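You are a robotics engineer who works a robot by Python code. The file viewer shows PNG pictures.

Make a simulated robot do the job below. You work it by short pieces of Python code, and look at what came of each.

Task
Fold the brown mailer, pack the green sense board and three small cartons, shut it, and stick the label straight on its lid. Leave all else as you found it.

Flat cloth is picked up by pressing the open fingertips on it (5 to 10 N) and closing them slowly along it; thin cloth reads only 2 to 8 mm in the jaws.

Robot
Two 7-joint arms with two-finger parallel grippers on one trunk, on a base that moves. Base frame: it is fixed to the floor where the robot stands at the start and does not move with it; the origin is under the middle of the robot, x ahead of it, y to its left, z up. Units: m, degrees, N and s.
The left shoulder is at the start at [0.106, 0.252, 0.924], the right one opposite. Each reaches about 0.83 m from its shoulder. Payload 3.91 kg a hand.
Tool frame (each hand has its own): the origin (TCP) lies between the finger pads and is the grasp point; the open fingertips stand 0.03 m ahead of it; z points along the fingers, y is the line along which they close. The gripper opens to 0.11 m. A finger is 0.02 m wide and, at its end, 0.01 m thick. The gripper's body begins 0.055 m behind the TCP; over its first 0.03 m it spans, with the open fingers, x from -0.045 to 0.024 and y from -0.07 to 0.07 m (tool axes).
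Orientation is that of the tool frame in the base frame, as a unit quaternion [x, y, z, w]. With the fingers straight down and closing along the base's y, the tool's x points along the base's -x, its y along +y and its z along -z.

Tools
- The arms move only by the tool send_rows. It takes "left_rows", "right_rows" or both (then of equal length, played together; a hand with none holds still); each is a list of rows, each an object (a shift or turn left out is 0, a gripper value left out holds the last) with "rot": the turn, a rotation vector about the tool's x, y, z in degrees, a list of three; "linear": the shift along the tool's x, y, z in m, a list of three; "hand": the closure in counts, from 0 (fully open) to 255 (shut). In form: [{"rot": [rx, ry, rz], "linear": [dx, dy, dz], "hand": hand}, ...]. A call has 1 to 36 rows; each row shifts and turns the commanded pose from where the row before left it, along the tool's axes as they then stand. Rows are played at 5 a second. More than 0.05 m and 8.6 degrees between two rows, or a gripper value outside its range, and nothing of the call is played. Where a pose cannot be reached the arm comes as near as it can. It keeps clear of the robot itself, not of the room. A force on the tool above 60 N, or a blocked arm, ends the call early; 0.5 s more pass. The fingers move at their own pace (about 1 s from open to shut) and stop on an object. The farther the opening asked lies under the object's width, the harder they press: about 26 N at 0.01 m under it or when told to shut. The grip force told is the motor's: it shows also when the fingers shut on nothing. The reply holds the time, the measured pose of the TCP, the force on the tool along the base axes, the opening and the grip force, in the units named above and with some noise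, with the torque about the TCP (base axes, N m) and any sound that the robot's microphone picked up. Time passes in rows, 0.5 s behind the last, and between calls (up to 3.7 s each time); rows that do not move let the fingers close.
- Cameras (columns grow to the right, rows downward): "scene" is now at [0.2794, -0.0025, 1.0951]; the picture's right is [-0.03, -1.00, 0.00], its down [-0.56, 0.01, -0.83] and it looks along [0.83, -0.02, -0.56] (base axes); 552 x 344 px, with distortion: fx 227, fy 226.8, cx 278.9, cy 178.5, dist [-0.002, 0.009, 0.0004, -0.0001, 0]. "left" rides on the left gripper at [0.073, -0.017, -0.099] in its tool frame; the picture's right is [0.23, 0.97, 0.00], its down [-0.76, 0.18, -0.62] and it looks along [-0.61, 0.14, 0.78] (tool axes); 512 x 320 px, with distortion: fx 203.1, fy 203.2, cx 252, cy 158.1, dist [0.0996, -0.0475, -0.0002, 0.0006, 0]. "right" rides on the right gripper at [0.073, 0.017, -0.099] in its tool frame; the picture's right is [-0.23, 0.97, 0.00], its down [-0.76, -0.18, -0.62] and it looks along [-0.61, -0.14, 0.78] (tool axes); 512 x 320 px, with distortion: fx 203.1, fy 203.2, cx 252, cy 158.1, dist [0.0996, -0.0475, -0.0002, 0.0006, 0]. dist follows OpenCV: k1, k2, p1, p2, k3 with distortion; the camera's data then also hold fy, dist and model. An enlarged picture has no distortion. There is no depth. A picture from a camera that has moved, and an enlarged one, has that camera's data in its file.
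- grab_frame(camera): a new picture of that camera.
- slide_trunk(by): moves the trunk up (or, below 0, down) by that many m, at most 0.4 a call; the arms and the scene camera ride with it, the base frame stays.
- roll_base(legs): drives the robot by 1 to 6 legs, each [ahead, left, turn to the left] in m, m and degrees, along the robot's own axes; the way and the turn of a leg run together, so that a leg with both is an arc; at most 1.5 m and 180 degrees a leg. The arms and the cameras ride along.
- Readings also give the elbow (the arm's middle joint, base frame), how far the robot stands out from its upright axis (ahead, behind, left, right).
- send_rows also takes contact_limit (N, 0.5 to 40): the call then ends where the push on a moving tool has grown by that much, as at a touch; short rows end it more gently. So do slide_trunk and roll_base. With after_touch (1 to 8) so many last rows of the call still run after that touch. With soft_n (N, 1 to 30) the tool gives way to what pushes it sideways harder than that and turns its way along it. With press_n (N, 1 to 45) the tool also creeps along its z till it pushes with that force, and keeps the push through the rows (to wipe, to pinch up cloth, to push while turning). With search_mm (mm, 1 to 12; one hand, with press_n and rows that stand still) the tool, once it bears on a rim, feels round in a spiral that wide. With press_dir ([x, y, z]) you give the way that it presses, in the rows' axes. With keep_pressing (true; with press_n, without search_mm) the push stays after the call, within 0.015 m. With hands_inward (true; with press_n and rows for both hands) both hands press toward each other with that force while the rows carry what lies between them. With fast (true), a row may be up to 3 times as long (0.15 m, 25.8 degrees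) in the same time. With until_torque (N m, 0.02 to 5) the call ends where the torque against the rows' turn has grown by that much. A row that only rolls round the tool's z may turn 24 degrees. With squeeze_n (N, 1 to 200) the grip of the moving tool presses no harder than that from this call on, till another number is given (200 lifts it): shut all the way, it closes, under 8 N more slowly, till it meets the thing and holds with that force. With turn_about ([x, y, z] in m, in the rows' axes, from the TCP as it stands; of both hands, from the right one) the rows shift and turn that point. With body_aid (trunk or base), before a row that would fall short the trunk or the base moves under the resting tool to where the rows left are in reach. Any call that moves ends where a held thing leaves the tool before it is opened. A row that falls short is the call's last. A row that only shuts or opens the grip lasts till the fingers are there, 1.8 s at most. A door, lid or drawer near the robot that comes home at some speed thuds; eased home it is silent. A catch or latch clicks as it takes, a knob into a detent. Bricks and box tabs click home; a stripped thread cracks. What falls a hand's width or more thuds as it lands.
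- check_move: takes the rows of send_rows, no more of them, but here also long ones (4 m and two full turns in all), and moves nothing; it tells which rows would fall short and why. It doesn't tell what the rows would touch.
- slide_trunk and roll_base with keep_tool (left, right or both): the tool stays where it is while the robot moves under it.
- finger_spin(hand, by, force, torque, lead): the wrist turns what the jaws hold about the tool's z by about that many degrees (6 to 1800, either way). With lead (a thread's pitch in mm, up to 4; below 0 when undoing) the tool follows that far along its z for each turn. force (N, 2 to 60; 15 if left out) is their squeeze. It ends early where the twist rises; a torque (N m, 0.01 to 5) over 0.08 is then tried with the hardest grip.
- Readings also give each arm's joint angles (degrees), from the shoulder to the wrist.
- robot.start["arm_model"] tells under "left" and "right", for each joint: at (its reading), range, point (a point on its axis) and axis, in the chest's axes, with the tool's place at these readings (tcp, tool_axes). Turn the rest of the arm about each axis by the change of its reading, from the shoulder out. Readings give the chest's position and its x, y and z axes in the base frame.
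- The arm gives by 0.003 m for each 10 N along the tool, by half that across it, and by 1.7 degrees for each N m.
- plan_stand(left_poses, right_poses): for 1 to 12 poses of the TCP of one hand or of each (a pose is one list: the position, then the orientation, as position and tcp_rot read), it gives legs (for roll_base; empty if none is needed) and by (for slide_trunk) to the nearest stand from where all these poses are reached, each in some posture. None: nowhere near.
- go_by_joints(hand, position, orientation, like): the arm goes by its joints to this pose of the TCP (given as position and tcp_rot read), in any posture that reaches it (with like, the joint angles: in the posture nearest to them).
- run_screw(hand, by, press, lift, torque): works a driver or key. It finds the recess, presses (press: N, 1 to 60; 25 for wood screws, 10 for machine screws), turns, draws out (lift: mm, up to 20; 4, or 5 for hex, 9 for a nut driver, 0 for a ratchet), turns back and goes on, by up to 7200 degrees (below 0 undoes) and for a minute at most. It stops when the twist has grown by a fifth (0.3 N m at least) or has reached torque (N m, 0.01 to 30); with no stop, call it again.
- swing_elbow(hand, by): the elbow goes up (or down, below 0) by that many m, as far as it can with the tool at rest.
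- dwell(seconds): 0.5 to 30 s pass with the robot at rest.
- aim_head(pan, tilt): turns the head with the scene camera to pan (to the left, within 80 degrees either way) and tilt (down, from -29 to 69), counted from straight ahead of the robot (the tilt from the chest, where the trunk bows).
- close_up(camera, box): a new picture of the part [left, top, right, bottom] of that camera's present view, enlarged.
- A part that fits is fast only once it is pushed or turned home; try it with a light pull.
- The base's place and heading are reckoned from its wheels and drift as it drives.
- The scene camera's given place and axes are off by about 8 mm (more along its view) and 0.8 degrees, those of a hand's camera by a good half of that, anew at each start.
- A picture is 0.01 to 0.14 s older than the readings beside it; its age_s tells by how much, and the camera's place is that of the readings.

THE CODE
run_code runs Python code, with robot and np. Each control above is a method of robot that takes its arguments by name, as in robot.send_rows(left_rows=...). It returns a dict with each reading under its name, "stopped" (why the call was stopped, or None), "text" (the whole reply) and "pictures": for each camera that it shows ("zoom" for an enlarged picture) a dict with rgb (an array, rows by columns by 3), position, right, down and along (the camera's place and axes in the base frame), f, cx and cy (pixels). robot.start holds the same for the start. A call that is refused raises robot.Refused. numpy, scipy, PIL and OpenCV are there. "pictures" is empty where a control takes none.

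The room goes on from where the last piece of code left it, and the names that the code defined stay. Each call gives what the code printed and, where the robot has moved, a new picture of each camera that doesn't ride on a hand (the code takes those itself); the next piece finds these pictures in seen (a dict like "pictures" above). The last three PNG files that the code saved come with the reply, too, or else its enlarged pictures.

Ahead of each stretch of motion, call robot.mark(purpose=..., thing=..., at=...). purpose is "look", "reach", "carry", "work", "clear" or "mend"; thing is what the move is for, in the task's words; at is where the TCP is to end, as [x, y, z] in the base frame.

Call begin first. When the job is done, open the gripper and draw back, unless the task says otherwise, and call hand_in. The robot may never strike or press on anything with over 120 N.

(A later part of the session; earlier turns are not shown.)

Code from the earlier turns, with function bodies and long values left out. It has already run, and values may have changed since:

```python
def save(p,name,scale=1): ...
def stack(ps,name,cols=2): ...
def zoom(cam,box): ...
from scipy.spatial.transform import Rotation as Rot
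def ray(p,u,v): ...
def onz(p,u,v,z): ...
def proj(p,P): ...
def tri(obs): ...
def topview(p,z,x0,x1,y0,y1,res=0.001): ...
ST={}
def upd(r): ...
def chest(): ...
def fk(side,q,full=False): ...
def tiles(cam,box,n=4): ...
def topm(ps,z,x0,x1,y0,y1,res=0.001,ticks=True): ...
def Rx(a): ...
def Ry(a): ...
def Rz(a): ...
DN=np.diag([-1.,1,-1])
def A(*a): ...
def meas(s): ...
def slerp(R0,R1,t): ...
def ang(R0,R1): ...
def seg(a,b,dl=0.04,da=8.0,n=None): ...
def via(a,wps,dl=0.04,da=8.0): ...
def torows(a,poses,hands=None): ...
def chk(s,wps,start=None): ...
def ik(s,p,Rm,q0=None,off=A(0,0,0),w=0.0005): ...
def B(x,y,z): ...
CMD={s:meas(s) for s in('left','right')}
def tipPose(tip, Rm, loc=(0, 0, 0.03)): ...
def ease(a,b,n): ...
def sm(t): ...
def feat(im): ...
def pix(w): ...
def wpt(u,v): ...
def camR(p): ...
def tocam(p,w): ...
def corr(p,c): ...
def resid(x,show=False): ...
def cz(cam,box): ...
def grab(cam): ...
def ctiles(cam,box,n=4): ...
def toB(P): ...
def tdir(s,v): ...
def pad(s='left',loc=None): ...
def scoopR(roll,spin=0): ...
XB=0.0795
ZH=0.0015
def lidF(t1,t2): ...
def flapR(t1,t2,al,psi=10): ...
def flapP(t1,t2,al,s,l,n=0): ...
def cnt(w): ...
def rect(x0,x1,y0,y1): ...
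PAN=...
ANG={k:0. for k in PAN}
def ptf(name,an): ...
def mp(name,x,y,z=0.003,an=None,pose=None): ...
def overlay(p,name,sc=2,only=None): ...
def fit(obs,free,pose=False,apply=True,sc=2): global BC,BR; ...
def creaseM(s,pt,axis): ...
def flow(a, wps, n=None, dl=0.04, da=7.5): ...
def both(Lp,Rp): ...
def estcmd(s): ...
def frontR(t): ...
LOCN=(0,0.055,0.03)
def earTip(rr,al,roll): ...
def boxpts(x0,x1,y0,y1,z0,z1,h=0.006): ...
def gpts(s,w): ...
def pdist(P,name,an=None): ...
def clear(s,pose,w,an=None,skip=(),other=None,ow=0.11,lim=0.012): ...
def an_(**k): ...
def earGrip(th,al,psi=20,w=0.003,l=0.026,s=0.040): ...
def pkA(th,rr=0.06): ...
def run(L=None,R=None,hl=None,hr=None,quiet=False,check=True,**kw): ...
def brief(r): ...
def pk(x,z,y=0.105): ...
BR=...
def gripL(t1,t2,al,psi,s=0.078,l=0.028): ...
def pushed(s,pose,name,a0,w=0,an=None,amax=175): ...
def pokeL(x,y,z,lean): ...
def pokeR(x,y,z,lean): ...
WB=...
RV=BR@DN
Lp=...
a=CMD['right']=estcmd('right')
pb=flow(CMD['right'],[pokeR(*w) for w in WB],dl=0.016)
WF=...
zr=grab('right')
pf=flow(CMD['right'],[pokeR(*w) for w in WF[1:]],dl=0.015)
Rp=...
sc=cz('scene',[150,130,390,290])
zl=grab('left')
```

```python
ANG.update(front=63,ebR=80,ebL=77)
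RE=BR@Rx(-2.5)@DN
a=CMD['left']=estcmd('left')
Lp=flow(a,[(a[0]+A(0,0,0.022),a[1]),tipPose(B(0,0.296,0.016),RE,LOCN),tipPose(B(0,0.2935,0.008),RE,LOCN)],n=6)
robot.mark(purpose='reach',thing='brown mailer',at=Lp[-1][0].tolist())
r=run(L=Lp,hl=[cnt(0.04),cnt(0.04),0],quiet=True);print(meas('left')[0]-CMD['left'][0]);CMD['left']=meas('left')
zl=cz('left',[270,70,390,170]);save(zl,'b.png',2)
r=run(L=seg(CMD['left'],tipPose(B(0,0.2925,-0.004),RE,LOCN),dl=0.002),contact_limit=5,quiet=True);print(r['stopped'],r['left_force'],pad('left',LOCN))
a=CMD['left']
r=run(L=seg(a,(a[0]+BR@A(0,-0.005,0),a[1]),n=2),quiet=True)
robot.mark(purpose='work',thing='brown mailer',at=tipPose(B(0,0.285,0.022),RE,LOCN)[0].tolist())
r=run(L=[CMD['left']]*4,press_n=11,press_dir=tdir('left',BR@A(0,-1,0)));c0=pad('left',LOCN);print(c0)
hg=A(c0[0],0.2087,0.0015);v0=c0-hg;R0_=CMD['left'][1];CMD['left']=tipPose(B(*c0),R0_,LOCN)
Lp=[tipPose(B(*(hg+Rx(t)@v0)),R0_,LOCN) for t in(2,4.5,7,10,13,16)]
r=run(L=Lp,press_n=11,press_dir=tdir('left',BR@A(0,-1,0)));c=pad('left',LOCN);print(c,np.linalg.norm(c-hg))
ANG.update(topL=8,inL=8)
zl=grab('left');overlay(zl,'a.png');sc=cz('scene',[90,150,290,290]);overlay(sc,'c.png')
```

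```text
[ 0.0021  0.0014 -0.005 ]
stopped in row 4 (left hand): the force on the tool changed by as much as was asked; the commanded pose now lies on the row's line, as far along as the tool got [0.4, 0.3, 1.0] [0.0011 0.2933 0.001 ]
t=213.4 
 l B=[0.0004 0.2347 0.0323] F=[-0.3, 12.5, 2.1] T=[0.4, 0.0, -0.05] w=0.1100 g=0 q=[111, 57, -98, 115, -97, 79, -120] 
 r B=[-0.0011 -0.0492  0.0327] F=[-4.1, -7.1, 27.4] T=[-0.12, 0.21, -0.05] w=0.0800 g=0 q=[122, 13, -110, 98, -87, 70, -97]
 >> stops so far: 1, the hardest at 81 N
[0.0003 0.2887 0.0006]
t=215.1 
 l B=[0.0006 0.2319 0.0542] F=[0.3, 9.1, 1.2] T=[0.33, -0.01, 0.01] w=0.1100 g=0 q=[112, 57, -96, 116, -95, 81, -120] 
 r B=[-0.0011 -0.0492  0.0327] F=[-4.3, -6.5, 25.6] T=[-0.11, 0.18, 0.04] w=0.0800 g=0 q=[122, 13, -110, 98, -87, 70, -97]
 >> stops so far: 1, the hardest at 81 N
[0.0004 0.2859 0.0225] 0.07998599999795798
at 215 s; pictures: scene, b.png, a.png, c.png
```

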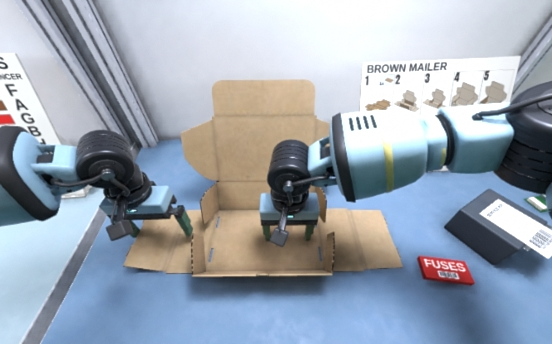

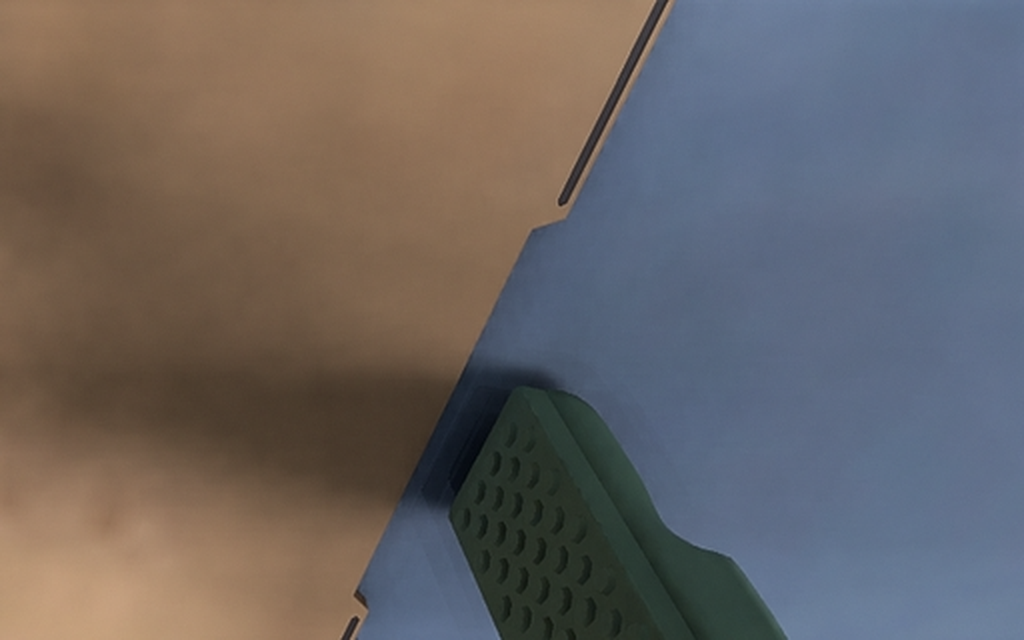

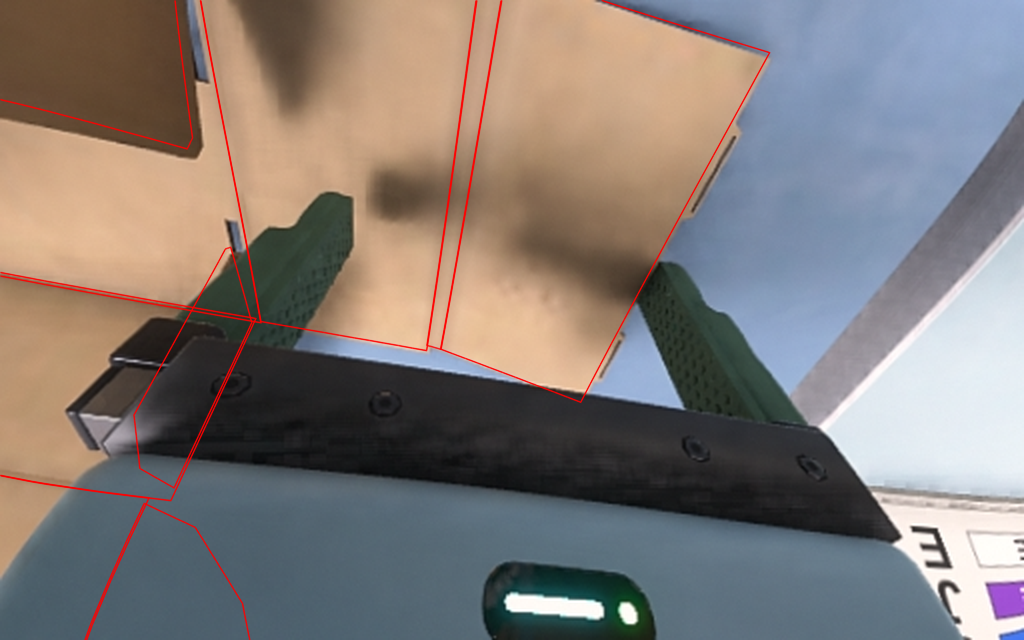

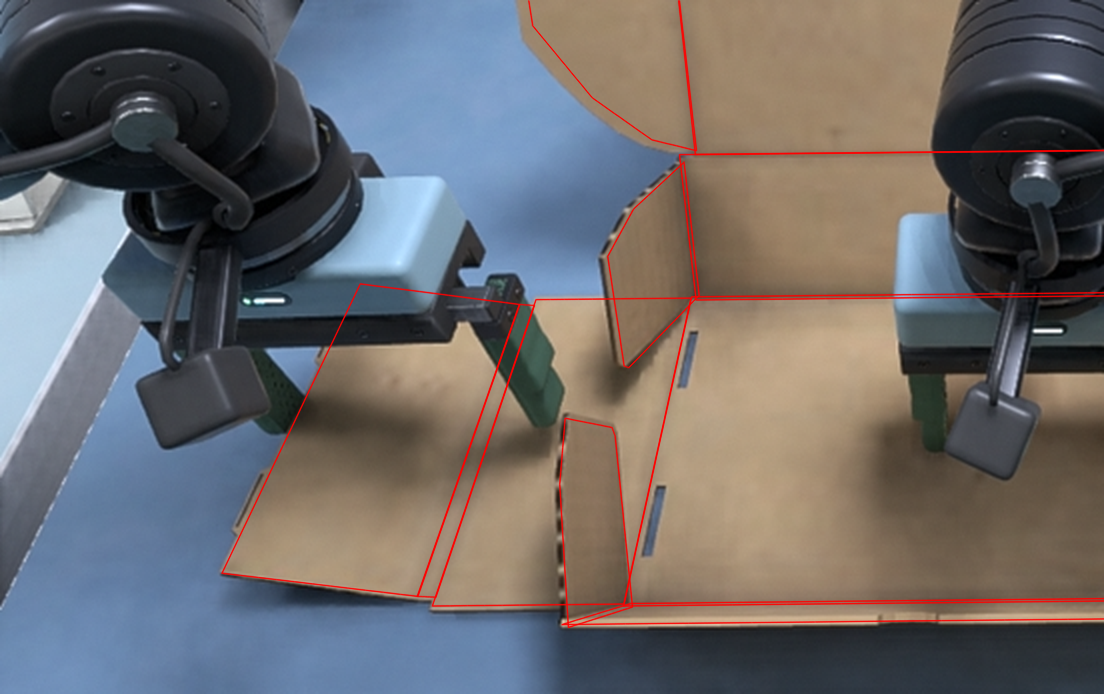

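```python
c0=pad('left',LOCN);R_e=np.linalg.norm(c0-hg);g0=np.degrees(np.arctan2(c0[2]-hg[2],c0[1]-hg[1]))
def fTip(rr,al,roll): return tipPose(B(*(hg+Rx(al)@A(0,rr,0))),BR@Rx(-roll)@DN,LOCN)
CMD['left']=fTip(R_e-0.002,g0,2.5)
Lp=[fTip(R_e-0.002-0.0035*t,g0+(34-g0)*t,2.5+55.5*t) for t in np.arange(1,13)/12]
robot.mark(purpose='work',thing='brown mailer',at=Lp[-1][0].tolist())
r=run(L=Lp);c=pad('left',LOCN)-hg;print(np.linalg.norm(c))
assert r['left_force'][1]>4
Lp=[fTip(R_e-d,al,ro) for d,al,ro in[(.0055,40,60),(.0055,46,62),(.0055,52,64),(.006,57,65),(.007,62,65),(.009,66,65),(.012,69,65),(.016,70,65),(.02,70,65)]]
r=run(L=Lp,contact_limit=25);c=pad('left',LOCN)-hg;print(np.linalg.norm(c),np.degrees(np.arctan2(c[2],c[1])))
ANG.update(topL=30,inL=30,outL=8)
zl=grab('left');overlay(zl,'a.png');sc=cz('scene',[90,150,290,290]);overlay(sc,'c.png')
```

```text
t=218.1 
 l B=[0.0021 0.2655 0.1064] F=[0.8, 0.6, 1.1] T=[0.02, 0.03, -0.04] w=0.1100 g=0 q=[86, 76, -71, 103, -41, 62, -172] 
 r B=[-0.001  -0.0492  0.0327] F=[-4.3, -4.4, 26.3] T=[-0.17, 0.18, 0.0] w=0.0800 g=0 q=[122, 13, -110, 98, -87, 70, -97]
 >> stops so far: 1, the hardest at 81 N
0.07370690712339568
Traceback (most recent call last):
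  File "code77", line 8, in <module>
    assert r['left_force'][1]>4
           ^^^^^^^^^^^^^^^^^^^^
AssertionError
at 218 s; pictures: scene
```

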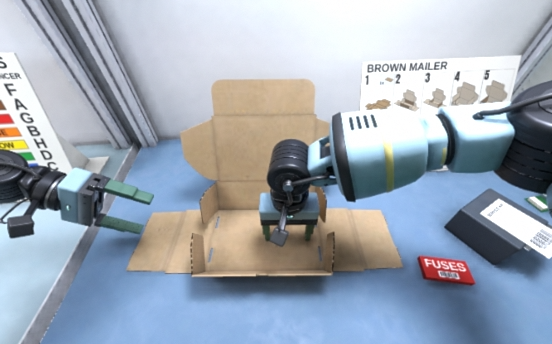

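```python
ANG.update(topL=0,inL=0,outL=0)
zl=cz('left',[200,0,460,190]);overlay(zl,'a.png');sc=cz('scene',[110,195,220,285]);overlay(sc,'c.png')
```

```text
at 218 s; pictures: a.png, c.png
```

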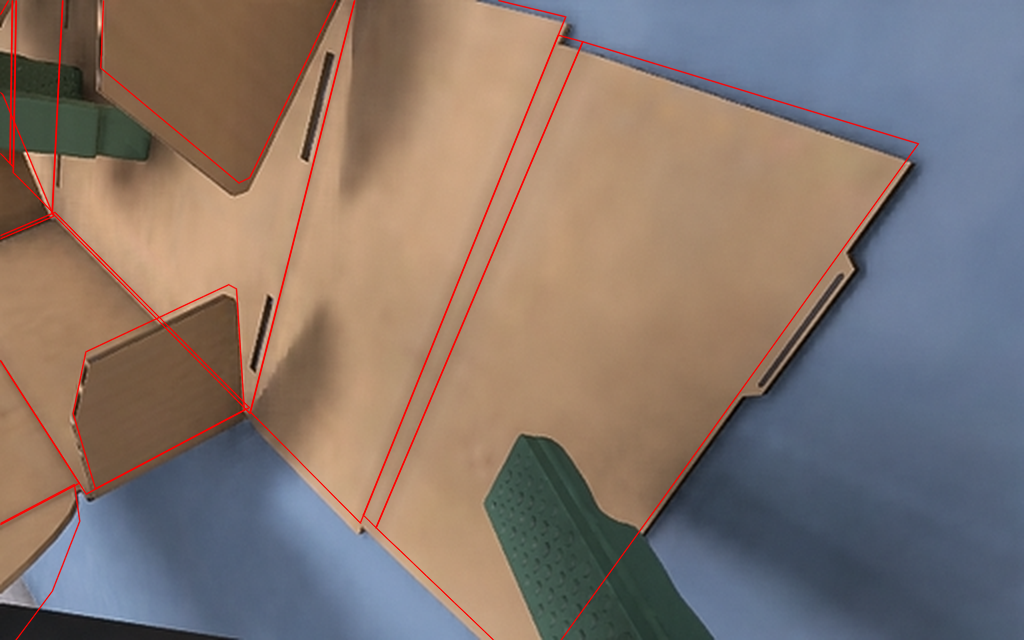

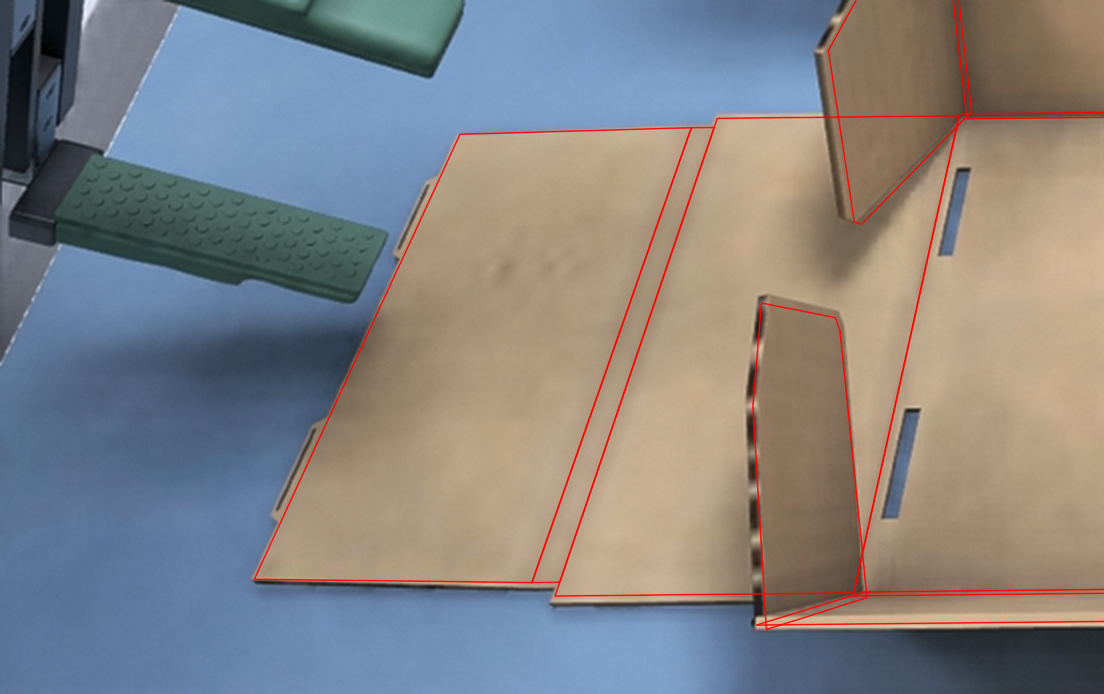

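```python
def estcmd(s):
    P,Rm=meas(s);F=Rm.T@np.array(ST[s+'_force']);return (P-Rm@(F*A(.0002,.0002,.00045)),Rot.from_rotvec(-np.radians(1.7)*np.array(ST[s+'_torque'])).as_matrix()@Rm)
def edge_lift(s,sg,ye,F=13,stages=((2,4.5,7,10,13,16),(19.5,23,26.5,30,33.5,37),(41,45,49,53,57),(61,65,69,73))):
    # sg=+1 left side, -1 right side; hand already a few mm over the table beside the edge
    loc=(0,sg*0.055,0.03);Rm=BR@Rx(-sg*2.5)@DN
    CMD[s]=meas(s)
    k='L' if s=='left' else 'R'
    r=run(**{k:seg(CMD[s],tipPose(B(0,ye+sg*0.004,-0.004),Rm,loc),dl=0.002)},contact_limit=5,quiet=True);print(r['stopped'] and 'touch',pad(s,loc))
    a=CMD[s];r=run(**{k:seg(a,(a[0]+BR@A(0,-sg*0.005,0),a[1]),n=2)},quiet=True)
    robot.mark(purpose='work',thing='brown mailer',at=tipPose(B(0,sg*0.232,0.077),Rm,loc)[0].tolist())
    r=run(**{k:[CMD[s]]*4},press_n=F,press_dir=tdir(s,BR@A(0,-sg,0)),quiet=True);c0=pad(s,loc);print(c0,r[s+'_force'])
    h=A(c0[0],sg*0.2087,0.0015);v0=c0-h;prev=0
    for st in stages:
        CMD[s]=tipPose(B(*(h+Rx(sg*prev)@v0)),Rm,loc)
        r=run(**{k:[tipPose(B(*(h+Rx(sg*t)@v0)),Rm,loc) for t in st]},press_n=F,press_dir=tdir(s,BR@Rx(sg*(prev+st[-1])/2)@A(0,-sg,0)),quiet=True)
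        prev=st[-1];c=pad(s,loc)-h;print(prev,round(np.linalg.norm(c),4),round(np.degrees(np.arctan2(c[2],sg*c[1])),1),r[s+'_force'])
        if np.linalg.norm(r[s+'_force'])<4: print('touch lost');return False
    return True
CMD['left']=meas('left')
Lp=flow(CMD['left'],[tipPose(B(0,0.295,0.025),BR@Rx(-15)@DN,LOCN),tipPose(B(0,0.293,0.006),RE,LOCN)],dl=0.02)
robot.mark(purpose='mend',thing='brown mailer',at=Lp[-1][0].tolist())
r=run(L=Lp+[Lp[-1]],quiet=True)
ok=edge_lift('left',1,0.2887)
ANG.update(topL=36,inL=36,outL=0)
zl=grab('left');overlay(zl,'a.png');sc=cz('scene',[90,150,290,290]);overlay(sc,'c.png')
```

```text
touch [-0.0015  0.2913  0.0009]
[-0.0017  0.2901 -0.0002] [-0.4, 14.0, 0.8]
16 0.0799 16.6 [-0.1, 12.5, 2.3]
37 0.0803 38.5 [-0.9, 9.0, 5.8]
57 0.0642 63.3 [0.3, -0.8, 0.0]
touch lost
at 228 s; pictures: scene, a.png, c.png
```

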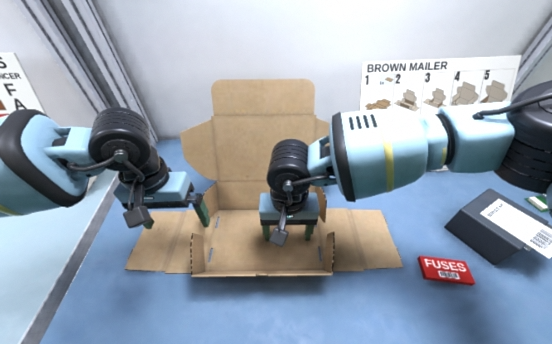

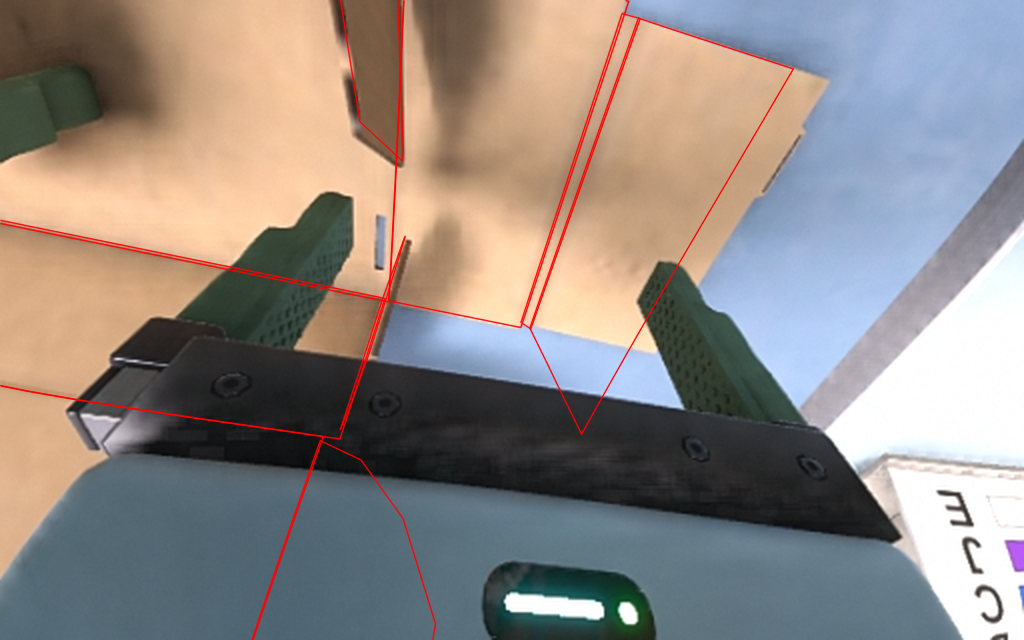

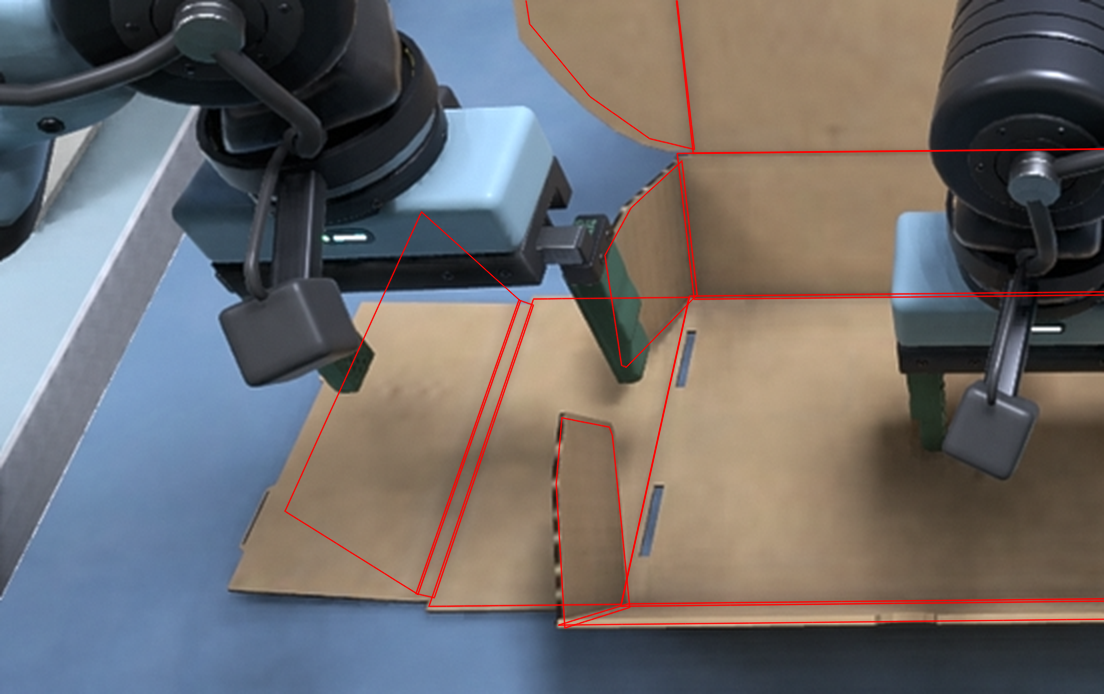

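```python
ANG.update(topL=3,inL=3)
obs=[(zl,(828,79),'inL',-.0733,.2887),(sc,(231,588),'inL',-.0733,.2887),(sc,(357,303),'inL',.0733,.2887)]
print(toB(tri([(zl,828/2,79/2),(sc,231/2,588/2)])[0]))
fit(obs,['inL'])
save(cz('scene',[115,240,195,290]),'a.png',2)
```

```text
[-0.0723  0.2876  0.0072]
{'inL': np.float64(0.4)} None res mm [1.9 1.2 2.5]
at 228 s; pictures: a.png
```

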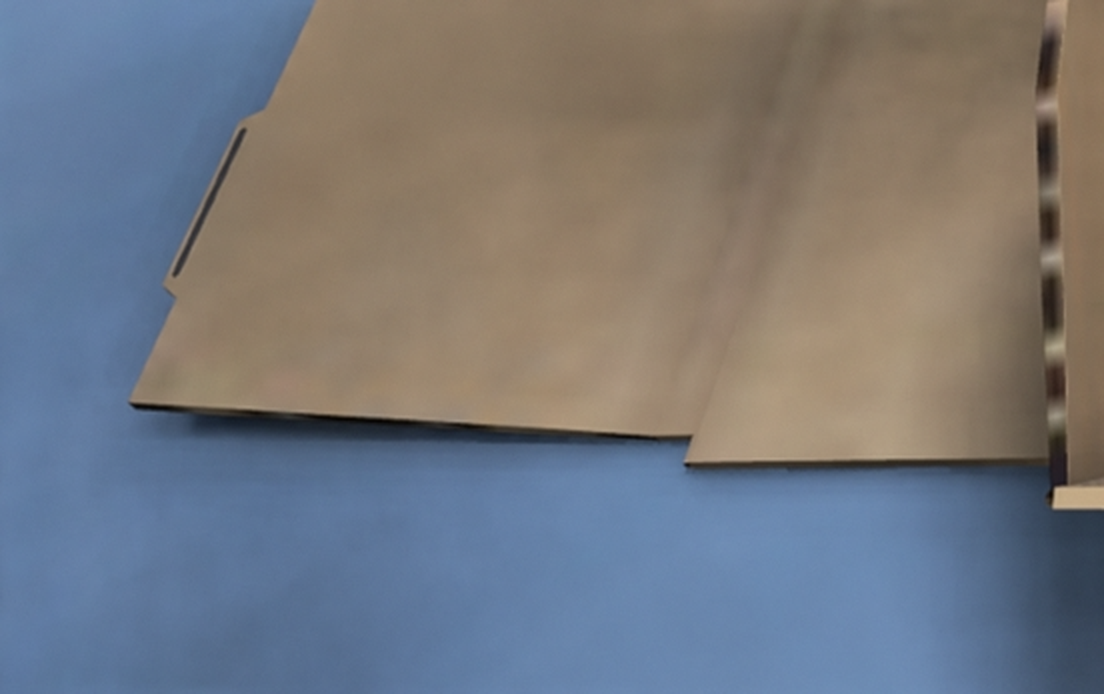

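```python
ANG.update(topL=2,inL=1.5)
def fTip(rr,al,roll,w=0.11): return tipPose(B(*(hg+Rx(al)@A(0,rr,0))),BR@Rx(-roll)@DN,(0,w/2,0.03))
hg=A(0,0.2087,0.0015)
CMD['left']=meas('left');R8=BR@Rx(-8)@DN
Lp=flow(CMD['left'],[tipPose(B(0,0.29,0.035),R8,LOCN),tipPose(B(0,0.2935,0.007),R8,LOCN)],dl=0.02)
robot.mark(purpose='mend',thing='brown mailer',at=Lp[-1][0].tolist())
r=run(L=Lp+[Lp[-1]],quiet=True);CMD['left']=meas('left')
r=run(L=seg(CMD['left'],tipPose(B(0,0.2925,-0.003),R8,LOCN),dl=0.002),contact_limit=4,quiet=True);print(r['stopped'] and 'touch',pad('left',LOCN))
a=CMD['left'];r=run(L=seg(a,(a[0]+BR@A(0,-0.0045,0),a[1]),n=2),quiet=True)
robot.mark(purpose='work',thing='brown mailer',at=fTip(0.07,30,32)[0].tolist())
r=run(L=[CMD['left']]*3,press_n=9,press_dir=tdir('left',BR@A(0,-1,0)),quiet=True);c0=pad('left',LOCN);print(c0,r['left_force'])
R_e=np.linalg.norm(c0-hg);CMD['left']=fTip(R_e,0,8)
Lp=[fTip(R_e-0.002*t*t,24*t,8+24*t) for t in np.arange(1,10)/9]
r=run(L=Lp,press_n=9,press_dir=tdir('left',BR@Rx(20)@A(0,-1,0)));c=pad('left',LOCN)-hg;print(np.linalg.norm(c),np.degrees(np.arctan2(c[2],c[1])))
ANG.update(topL=15,inL=15)
zl=cz('left',[200,0,460,190]);overlay(zl,'a.png');sc=cz('scene',[90,150,290,290]);overlay(sc,'c.png')
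```

```text
touch [-0.0006  0.2924  0.0013]
[-0.0007  0.2878  0.0019] [-0.6, 6.2, 0.3]
t=234.9 
 l B=[-0.0013  0.234   0.0869] F=[0.0, 1.5, 0.4] T=[0.05, -0.01, -0.02] w=0.1100 g=0 q=[93, 69, -71, 113, -75, 69, -141] 
 r B=[-0.0009 -0.0491  0.0327] F=[-3.7, -4.1, 26.1] T=[-0.18, 0.13, 0.01] w=0.0800 g=0 q=[122, 13, -110, 98, -87, 70, -97]
 >> stops so far: 1, the hardest at 81 N
0.06407286894830846 28.801127309840634
at 235 s; pictures: scene, a.png, c.png
```

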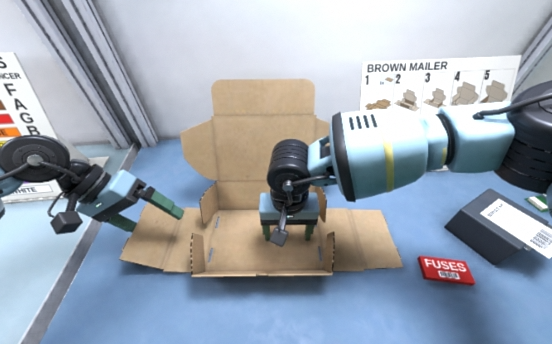

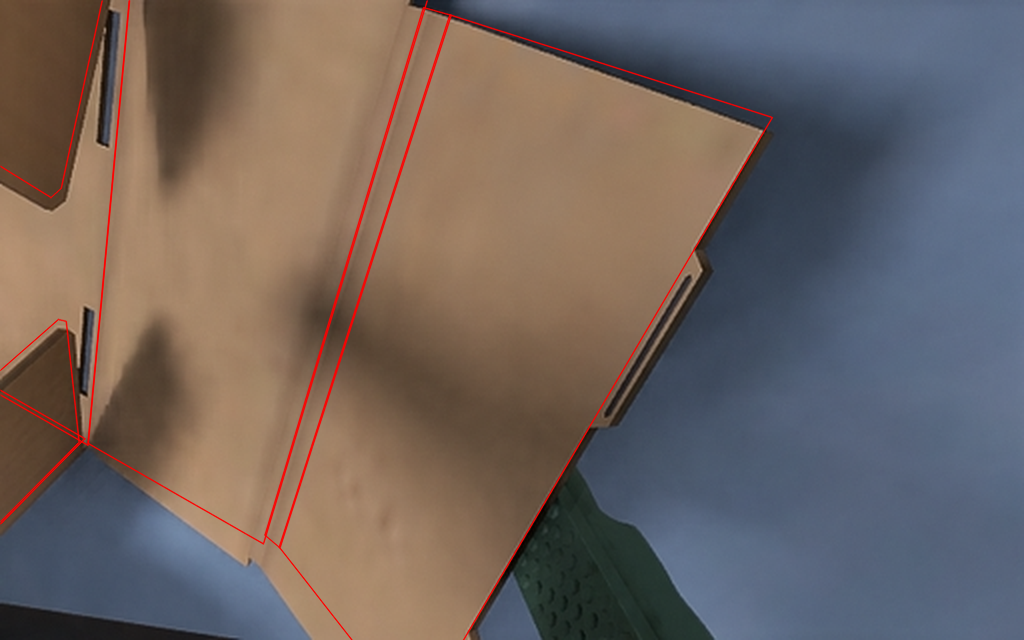

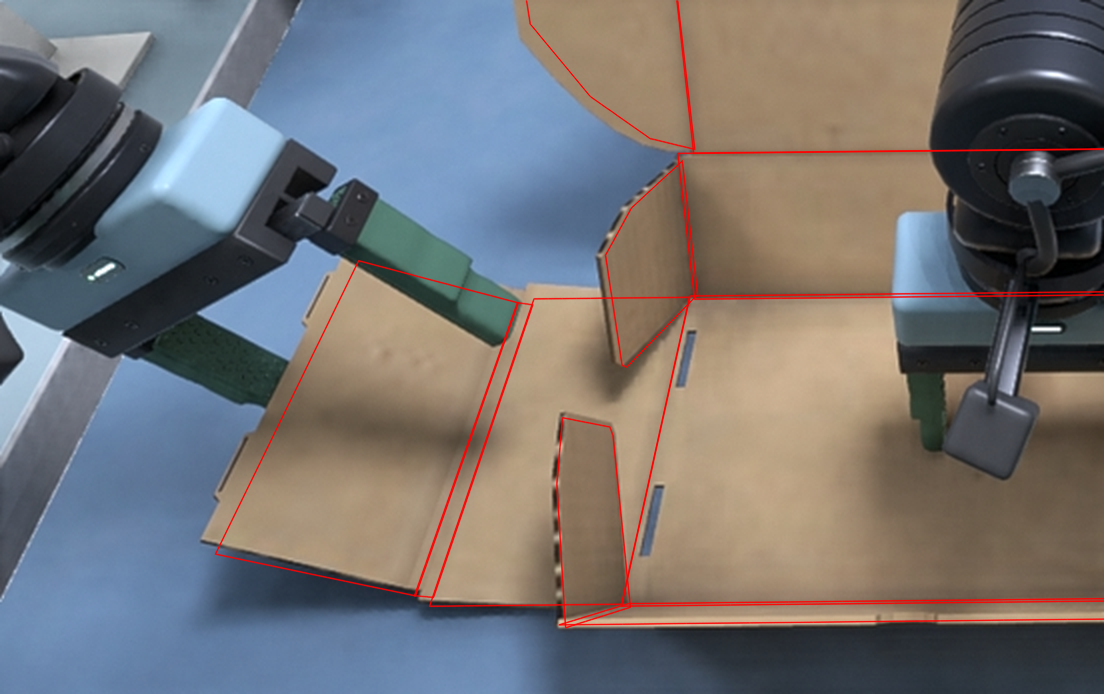

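```python
def sideP(sg,be,ga,l,n=0.0):
    k='L' if sg>0 else 'R';an=an_(**{'out'+k:be,'top'+k:ga/2,'in'+k:ga/2})
    return mp('in'+k,0,sg*(0.2125+l),n,an),an
Lp=[];H=[];CMD['left']=meas('left')
for t in np.arange(1,13)/12:
    be=7+83*t;w=0.11-0.07*min(1,t*1.4);P,an=sideP(1,be,24+6*t,0.056,-0.005*(1-min(1,t*3)))
    Lp.append(tipPose(P,BR@Rx(-32)@DN,(0,w/2,0.03)));H.append(cnt(w))
    if round(t*12)%3==0: print(clear('left',Lp[-1],w,an,skip=('inL',),ow=0.08))
robot.mark(purpose='work',thing='brown mailer',at=Lp[-1][0].tolist())
r=run(L=Lp+[Lp[-1]]*2,hl=H)
ANG.update(outL=90,topL=15,inL=15,efL=90,ebL=90)
zl=grab('left');overlay(zl,'a.png');sc=cz('scene',[90,150,290,290]);overlay(sc,'c.png');zr=grab('right');overlay(zr,'b.png')
```

```text
{'tab': 0.082}
{'tab': 0.117}
{'tab': 0.134}
{'tab': 0.133}
t=238.0 
 l B=[0.0011 0.0965 0.1737] F=[1.0, 0.6, 1.4] T=[0.01, 0.03, 0.02] w=0.0403 g=0 q=[104, 50, -69, 116, -79, 74, -114] 
 r B=[-0.0008 -0.049   0.0327] F=[-3.9, -5.1, 26.1] T=[-0.15, 0.2, 0.03] w=0.0800 g=0 q=[122, 13, -110, 98, -87, 70, -97]
 >> stops so far: 1, the hardest at 81 N
at 238 s; pictures: scene, a.png, c.png, b.png
```

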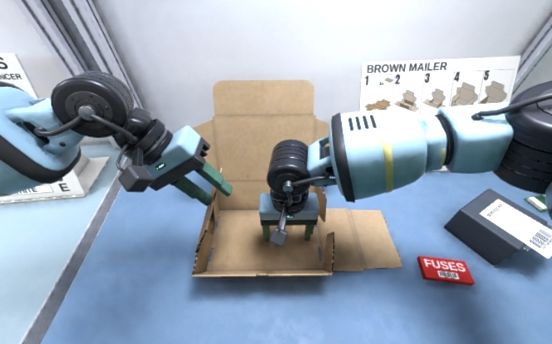

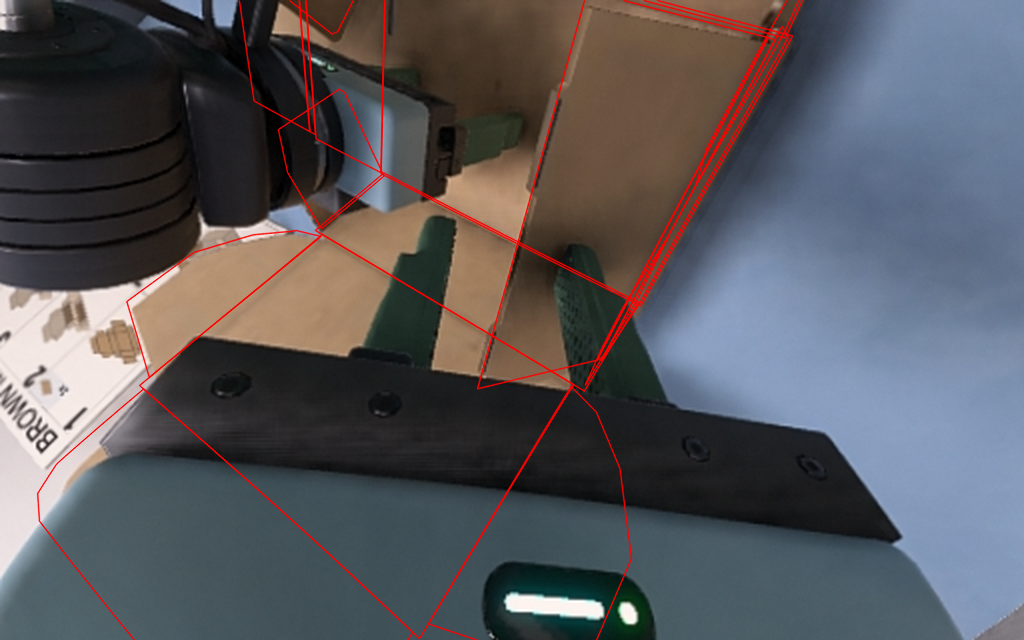

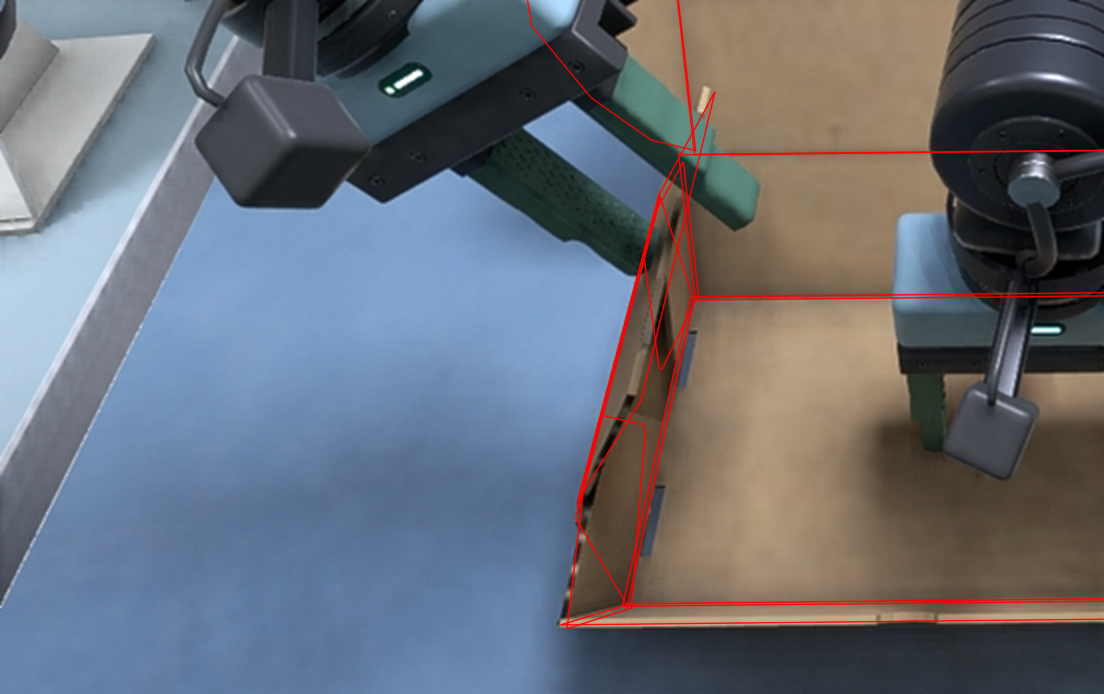

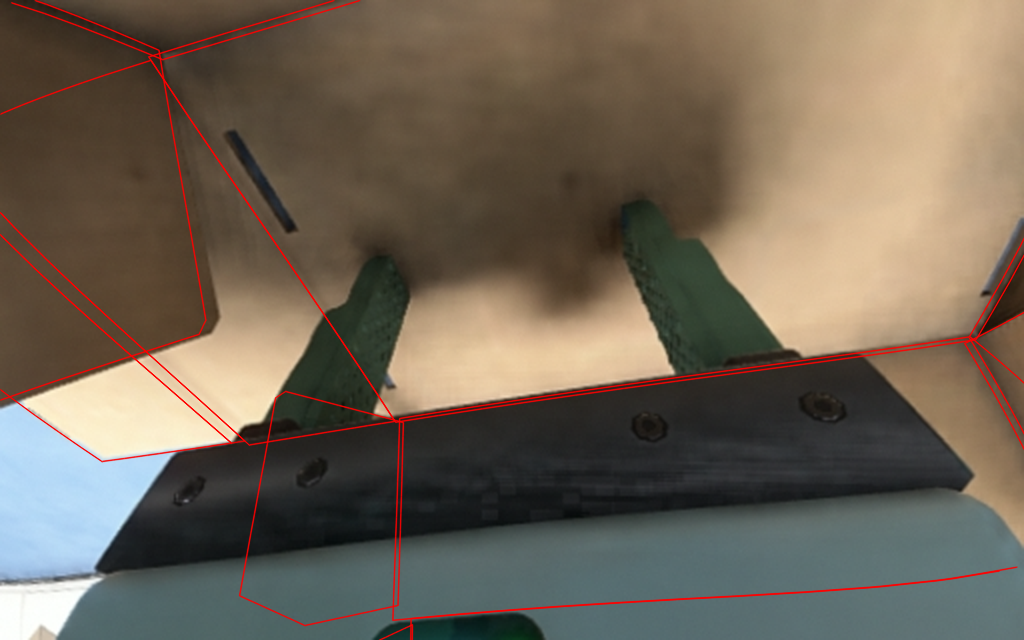

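```python
for k,v in PAN.items(): print(k,v[:4],np.round(v[4],4).tolist())
ps=grab('scene');pl=grab('left');pr=grab('right')
overlay(ps,'s.png');overlay(pl,'l.png');overlay(pr,'r.png')
```

```text
base (None, None, 0, 0) [[-0.0795, -0.125], [0.0795, -0.125], [0.0795, 0.125], [-0.0795, 0.125]]
back ('base', 'x', 0.0795, 1) [[0.0795, -0.1225], [0.16, -0.1225], [0.16, 0.1225], [0.0795, 0.1225]]
front ('base', 'x', -0.0795, -1) [[-0.0795, -0.1225], [-0.158, -0.1225], [-0.158, 0.1225], [-0.0795, 0.1225]]
lid ('back', 'x', 0.16, 1) [[0.16, -0.1147], [0.3115, -0.1147], [0.3115, 0.1147], [0.16, 0.1147]]
tuck ('lid', 'x', 0.3115, 1) [[0.3115, -0.1105], [0.366, -0.1105], [0.381, -0.104], [0.388, -0.089], [0.388, 0.089], [0.381, 0.104], [0.366, 0.1105], [0.3115, 0.1105]]
dustL ('lid', 'y', 0.114, 1) [[0.162, 0.114], [0.168, 0.135], [0.19, 0.161], [0.226, 0.184], [0.28, 0.184], [0.305, 0.1147]]
ebL ('back', 'y', 0.1225, 1) [[0.0815, 0.1225], [0.0815, 0.193], [0.0845, 0.1965], [0.1403, 0.197], [0.152, 0.172], [0.1555, 0.1225]]
efL ('front', 'y', 0.1225, 1) [[-0.0815, 0.1225], [-0.0815, 0.193], [-0.0845, 0.1965], [-0.1403, 0.197], [-0.152, 0.172], [-0.1555, 0.1225]]
outL ('base', 'y', 0.125, 1) [[-0.0787, 0.125], [0.0787, 0.125], [0.0787, 0.205], [-0.0787, 0.205]]
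topL ('outL', 'y', 0.205, 1) [[-0.075, 0.205], [0.075, 0.205], [0.075, 0.2125], [-0.075, 0.2125]]
inL ('topL', 'y', 0.2125, 1) [[-0.075, 0.2125], [0.075, 0.2125], [0.0733, 0.288], [-0.0733, 0.288]]
dustR ('lid', 'y', -0.114, -1) [[0.162, -0.114], [0.168, -0.135], [0.19, -0.161], [0.226, -0.184], [0.28, -0.184], [0.305, -0.1147]]
ebR ('back', 'y', -0.1225, -1) [[0.0815, -0.1225], [0.0815, -0.193], [0.0845, -0.1965], [0.1403, -0.197], [0.152, -0.172], [0.1555, -0.1225]]
efR ('front', 'y', -0.1225, -1) [[-0.0815, -0.1225], [-0.0815, -0.193], [-0.0845, -0.1965], [-0.1403, -0.197], [-0.152, -0.172], [-0.1555, -0.1225]]
outR ('base', 'y', -0.125, -1) [[-0.0787, -0.125], [0.0787, -0.125], [0.0787, -0.205], [-0.0787, -0.205]]
topR ('outR', 'y', -0.205, -1) [[-0.075, -0.205], [0.075, -0.205], [0.075, -0.2125], [-0.075, -0.2125]]
inR ('topR', 'y', -0.2125, -1) [[-0.075, -0.2125], [0.075, -0.2125], [0.0733, -0.288], [-0.0733, -0.288]]
at 238 s; pictures: s.png, l.png, r.png
```

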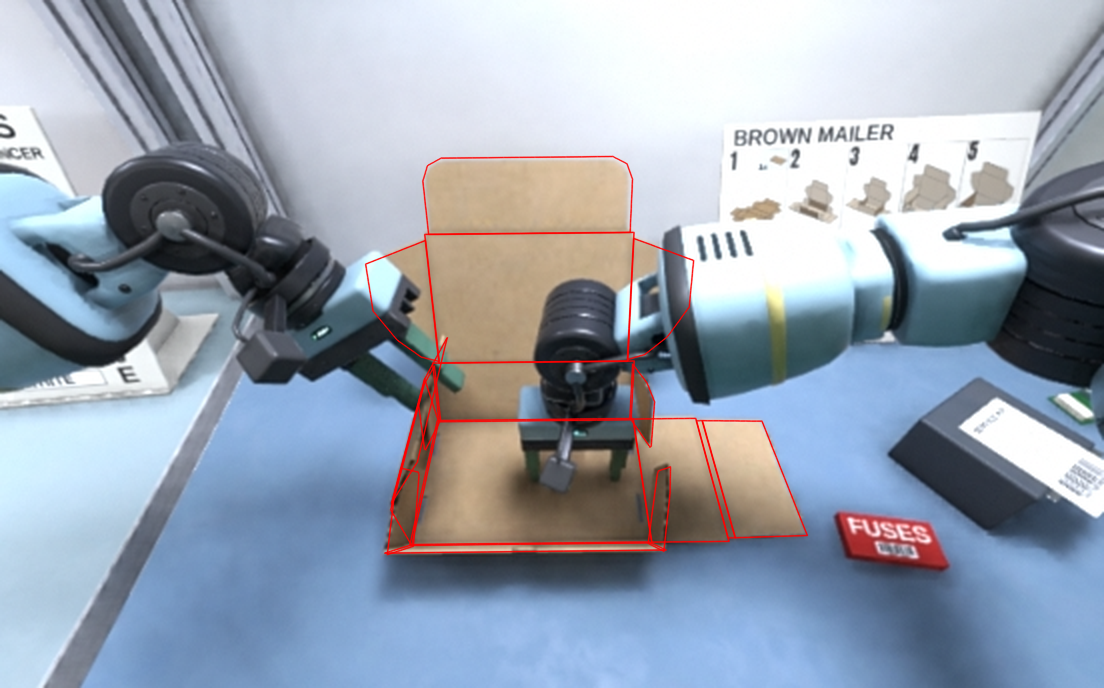

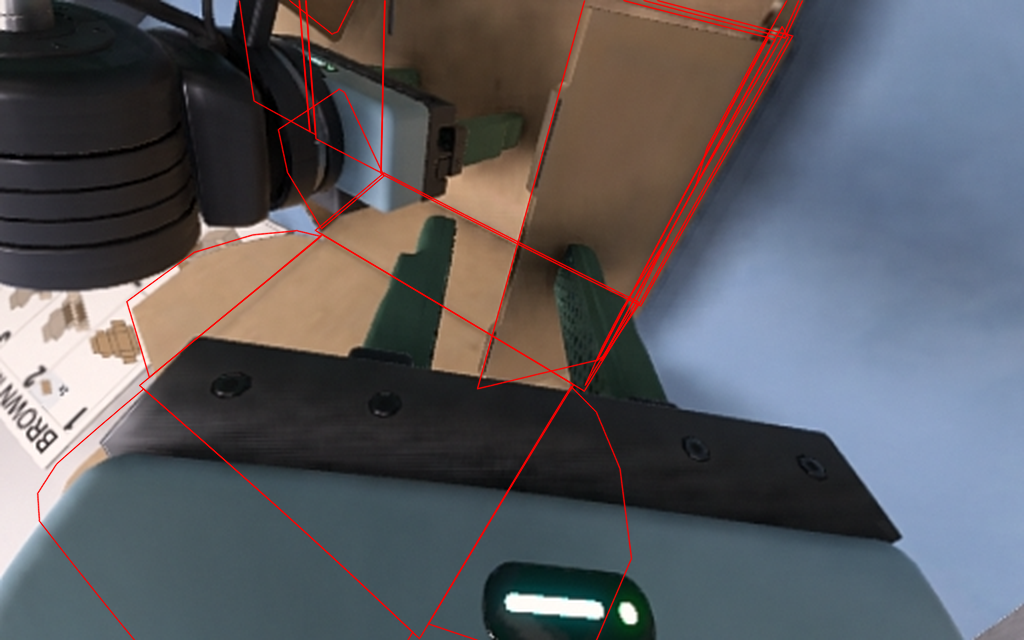

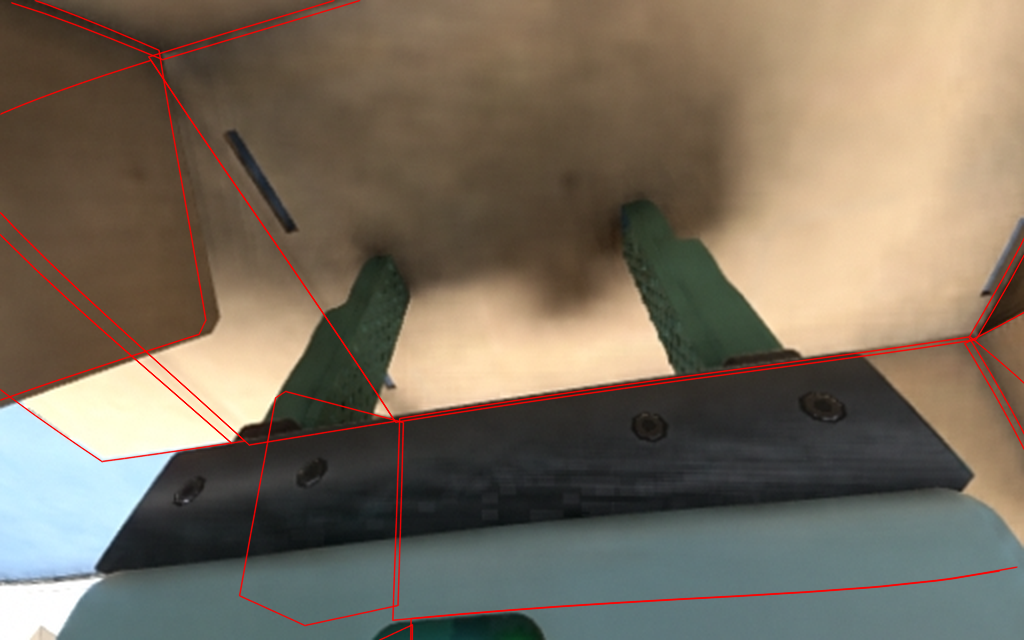

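```python
print(ZH,XB,ST['left_force'],ST['right_force'],ST['left_joint angles'],ST['right_joint angles'])
print(toB(CMD['left'][0]),toB(meas('left')[0]))
RL32=BR@Rx(-32)@DN
def innerTip(sg,Y,Z,lean,w,back=0.005,X=0.0):
    # pose with the inner finger's tip (middle of its end face by default) at box (X,Y,Z)
    return tipPose(B(X,Y,Z),BR@Rx(-sg*lean)@DN,(0,-sg*(w/2+back),0.03))
print('outer tip now',pad('left',(0,.02,.03)),'inner',pad('left',(0,-.02,.03)))
for be,ga in[(90,30),(75,25),(60,20),(50,18),(45,15)]:
    print(be,ga,toB(sideP(1,be,ga,0.0792)[0]).round(4),toB(sideP(1,be,ga,0.056)[0]).round(4))
p1=innerTip(1,0.245,0.158,32,0.05)
Lp=flow(meas('left'),[p1],dl=0.025)
print(len(Lp),chk('left',Lp,meas('left'))['text'])
RI=BR@Rz(-90)@DN
a=estcmd('right')
Rp=flow(a,[(B(0,-0.052,0.06),BR@DN),(B(0,-0.075,0.125),BR@Rz(-35)@DN),(B(0,-0.133,0.135),RI)])
an=an_(outL=45,topL=8,inL=8)
for p in Rp: print(toB(p[0]).round(3),clear('right',p,0.10,an,other=p1,ow=0.05))
print(chk('right',Rp,a)['text'])
```

```text
0.0015 0.0795 [1.0, 0.6, 1.4] [-3.9, -5.1, 26.1] [104.1, 49.7, -69.3, 116.1, -79.2, 74.3, -114.3] [121.8, 13.1, -110.4, 98.3, -87.3, 70.3, -97.2]
[-0.      0.0953  0.174 ] [0.0011 0.0965 0.1737]
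outer tip now [0.0013 0.0976 0.1377] inner [0.0013 0.0636 0.1588]
90 30 [0.     0.0848 0.1581] [0.     0.0964 0.138 ]
75 25 [-0.      0.1338  0.1645] [-0.      0.1378  0.1417]
60 20 [-0.      0.1828  0.1556] [0.     0.1788 0.1327]
50 18 [-0.      0.2113  0.1421] [0.     0.2027 0.1206]
45 15 [0.     0.227  0.1319] [0.     0.2154 0.1118]
8 every row is in reach
[ 0.    -0.052  0.06 ] {'tab': 0.03}
[ 0.    -0.056  0.082] {'tab': 0.052}
[ 0.    -0.061  0.1  ] {'tab': 0.07}
[ 0.    -0.066  0.113] {'tab': 0.083}
[ 0.    -0.071  0.122] {'tab': 0.092}
[-0.    -0.077  0.126] {'tab': 0.096}
[ 0.    -0.084  0.128] {'tab': 0.098}
[ 0.   -0.09  0.13] {'tab': 0.1}
[ 0.    -0.098  0.132] {'tab': 0.102}
[-0.    -0.106  0.133] {'tab': 0.103}
[ 0.    -0.115  0.134] {'tab': 0.104}
[-0.    -0.124  0.135] {'tab': 0.105}
[ 0.    -0.133  0.135] {'tab': 0.105}
every row is in reach
at 238 s; pictures: scene
```

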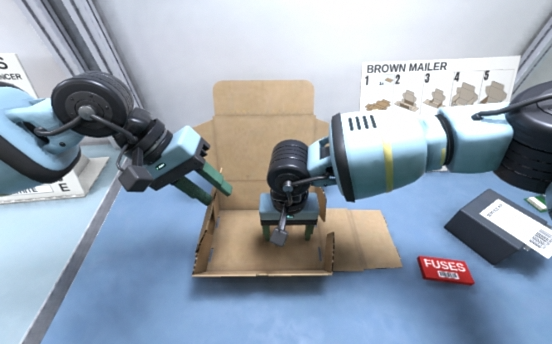

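```python
robot.mark(purpose='clear',thing='brown mailer',at=p1[0].tolist())
CMD['left']=meas('left')
r=run(L=Lp,hl=[cnt(0.04)]*5+[cnt(0.065)]*3)
ps=grab('scene');pl=grab('left')
ANG.update(outL=45,topL=8,inL=8,ebL=80,efL=80)
overlay(ps,'s.png');overlay(pl,'l.png')
```

```text
t=240.2 
 l B=[-0.0002  0.2845  0.1664] F=[-0.7, 0.1, 0.2] T=[0.0, 0.01, -0.01] w=0.0654 g=0 q=[98, 74, -64, 109, -66, 81, -145] 
 r B=[-0.0008 -0.049   0.0327] F=[-3.8, -5.0, 25.3] T=[-0.1, 0.14, 0.0] w=0.0800 g=0 q=[122, 13, -110, 98, -87, 70, -97]
 >> stops so far: 1, the hardest at 81 N
at 240 s; pictures: scene, s.png, l.png
```

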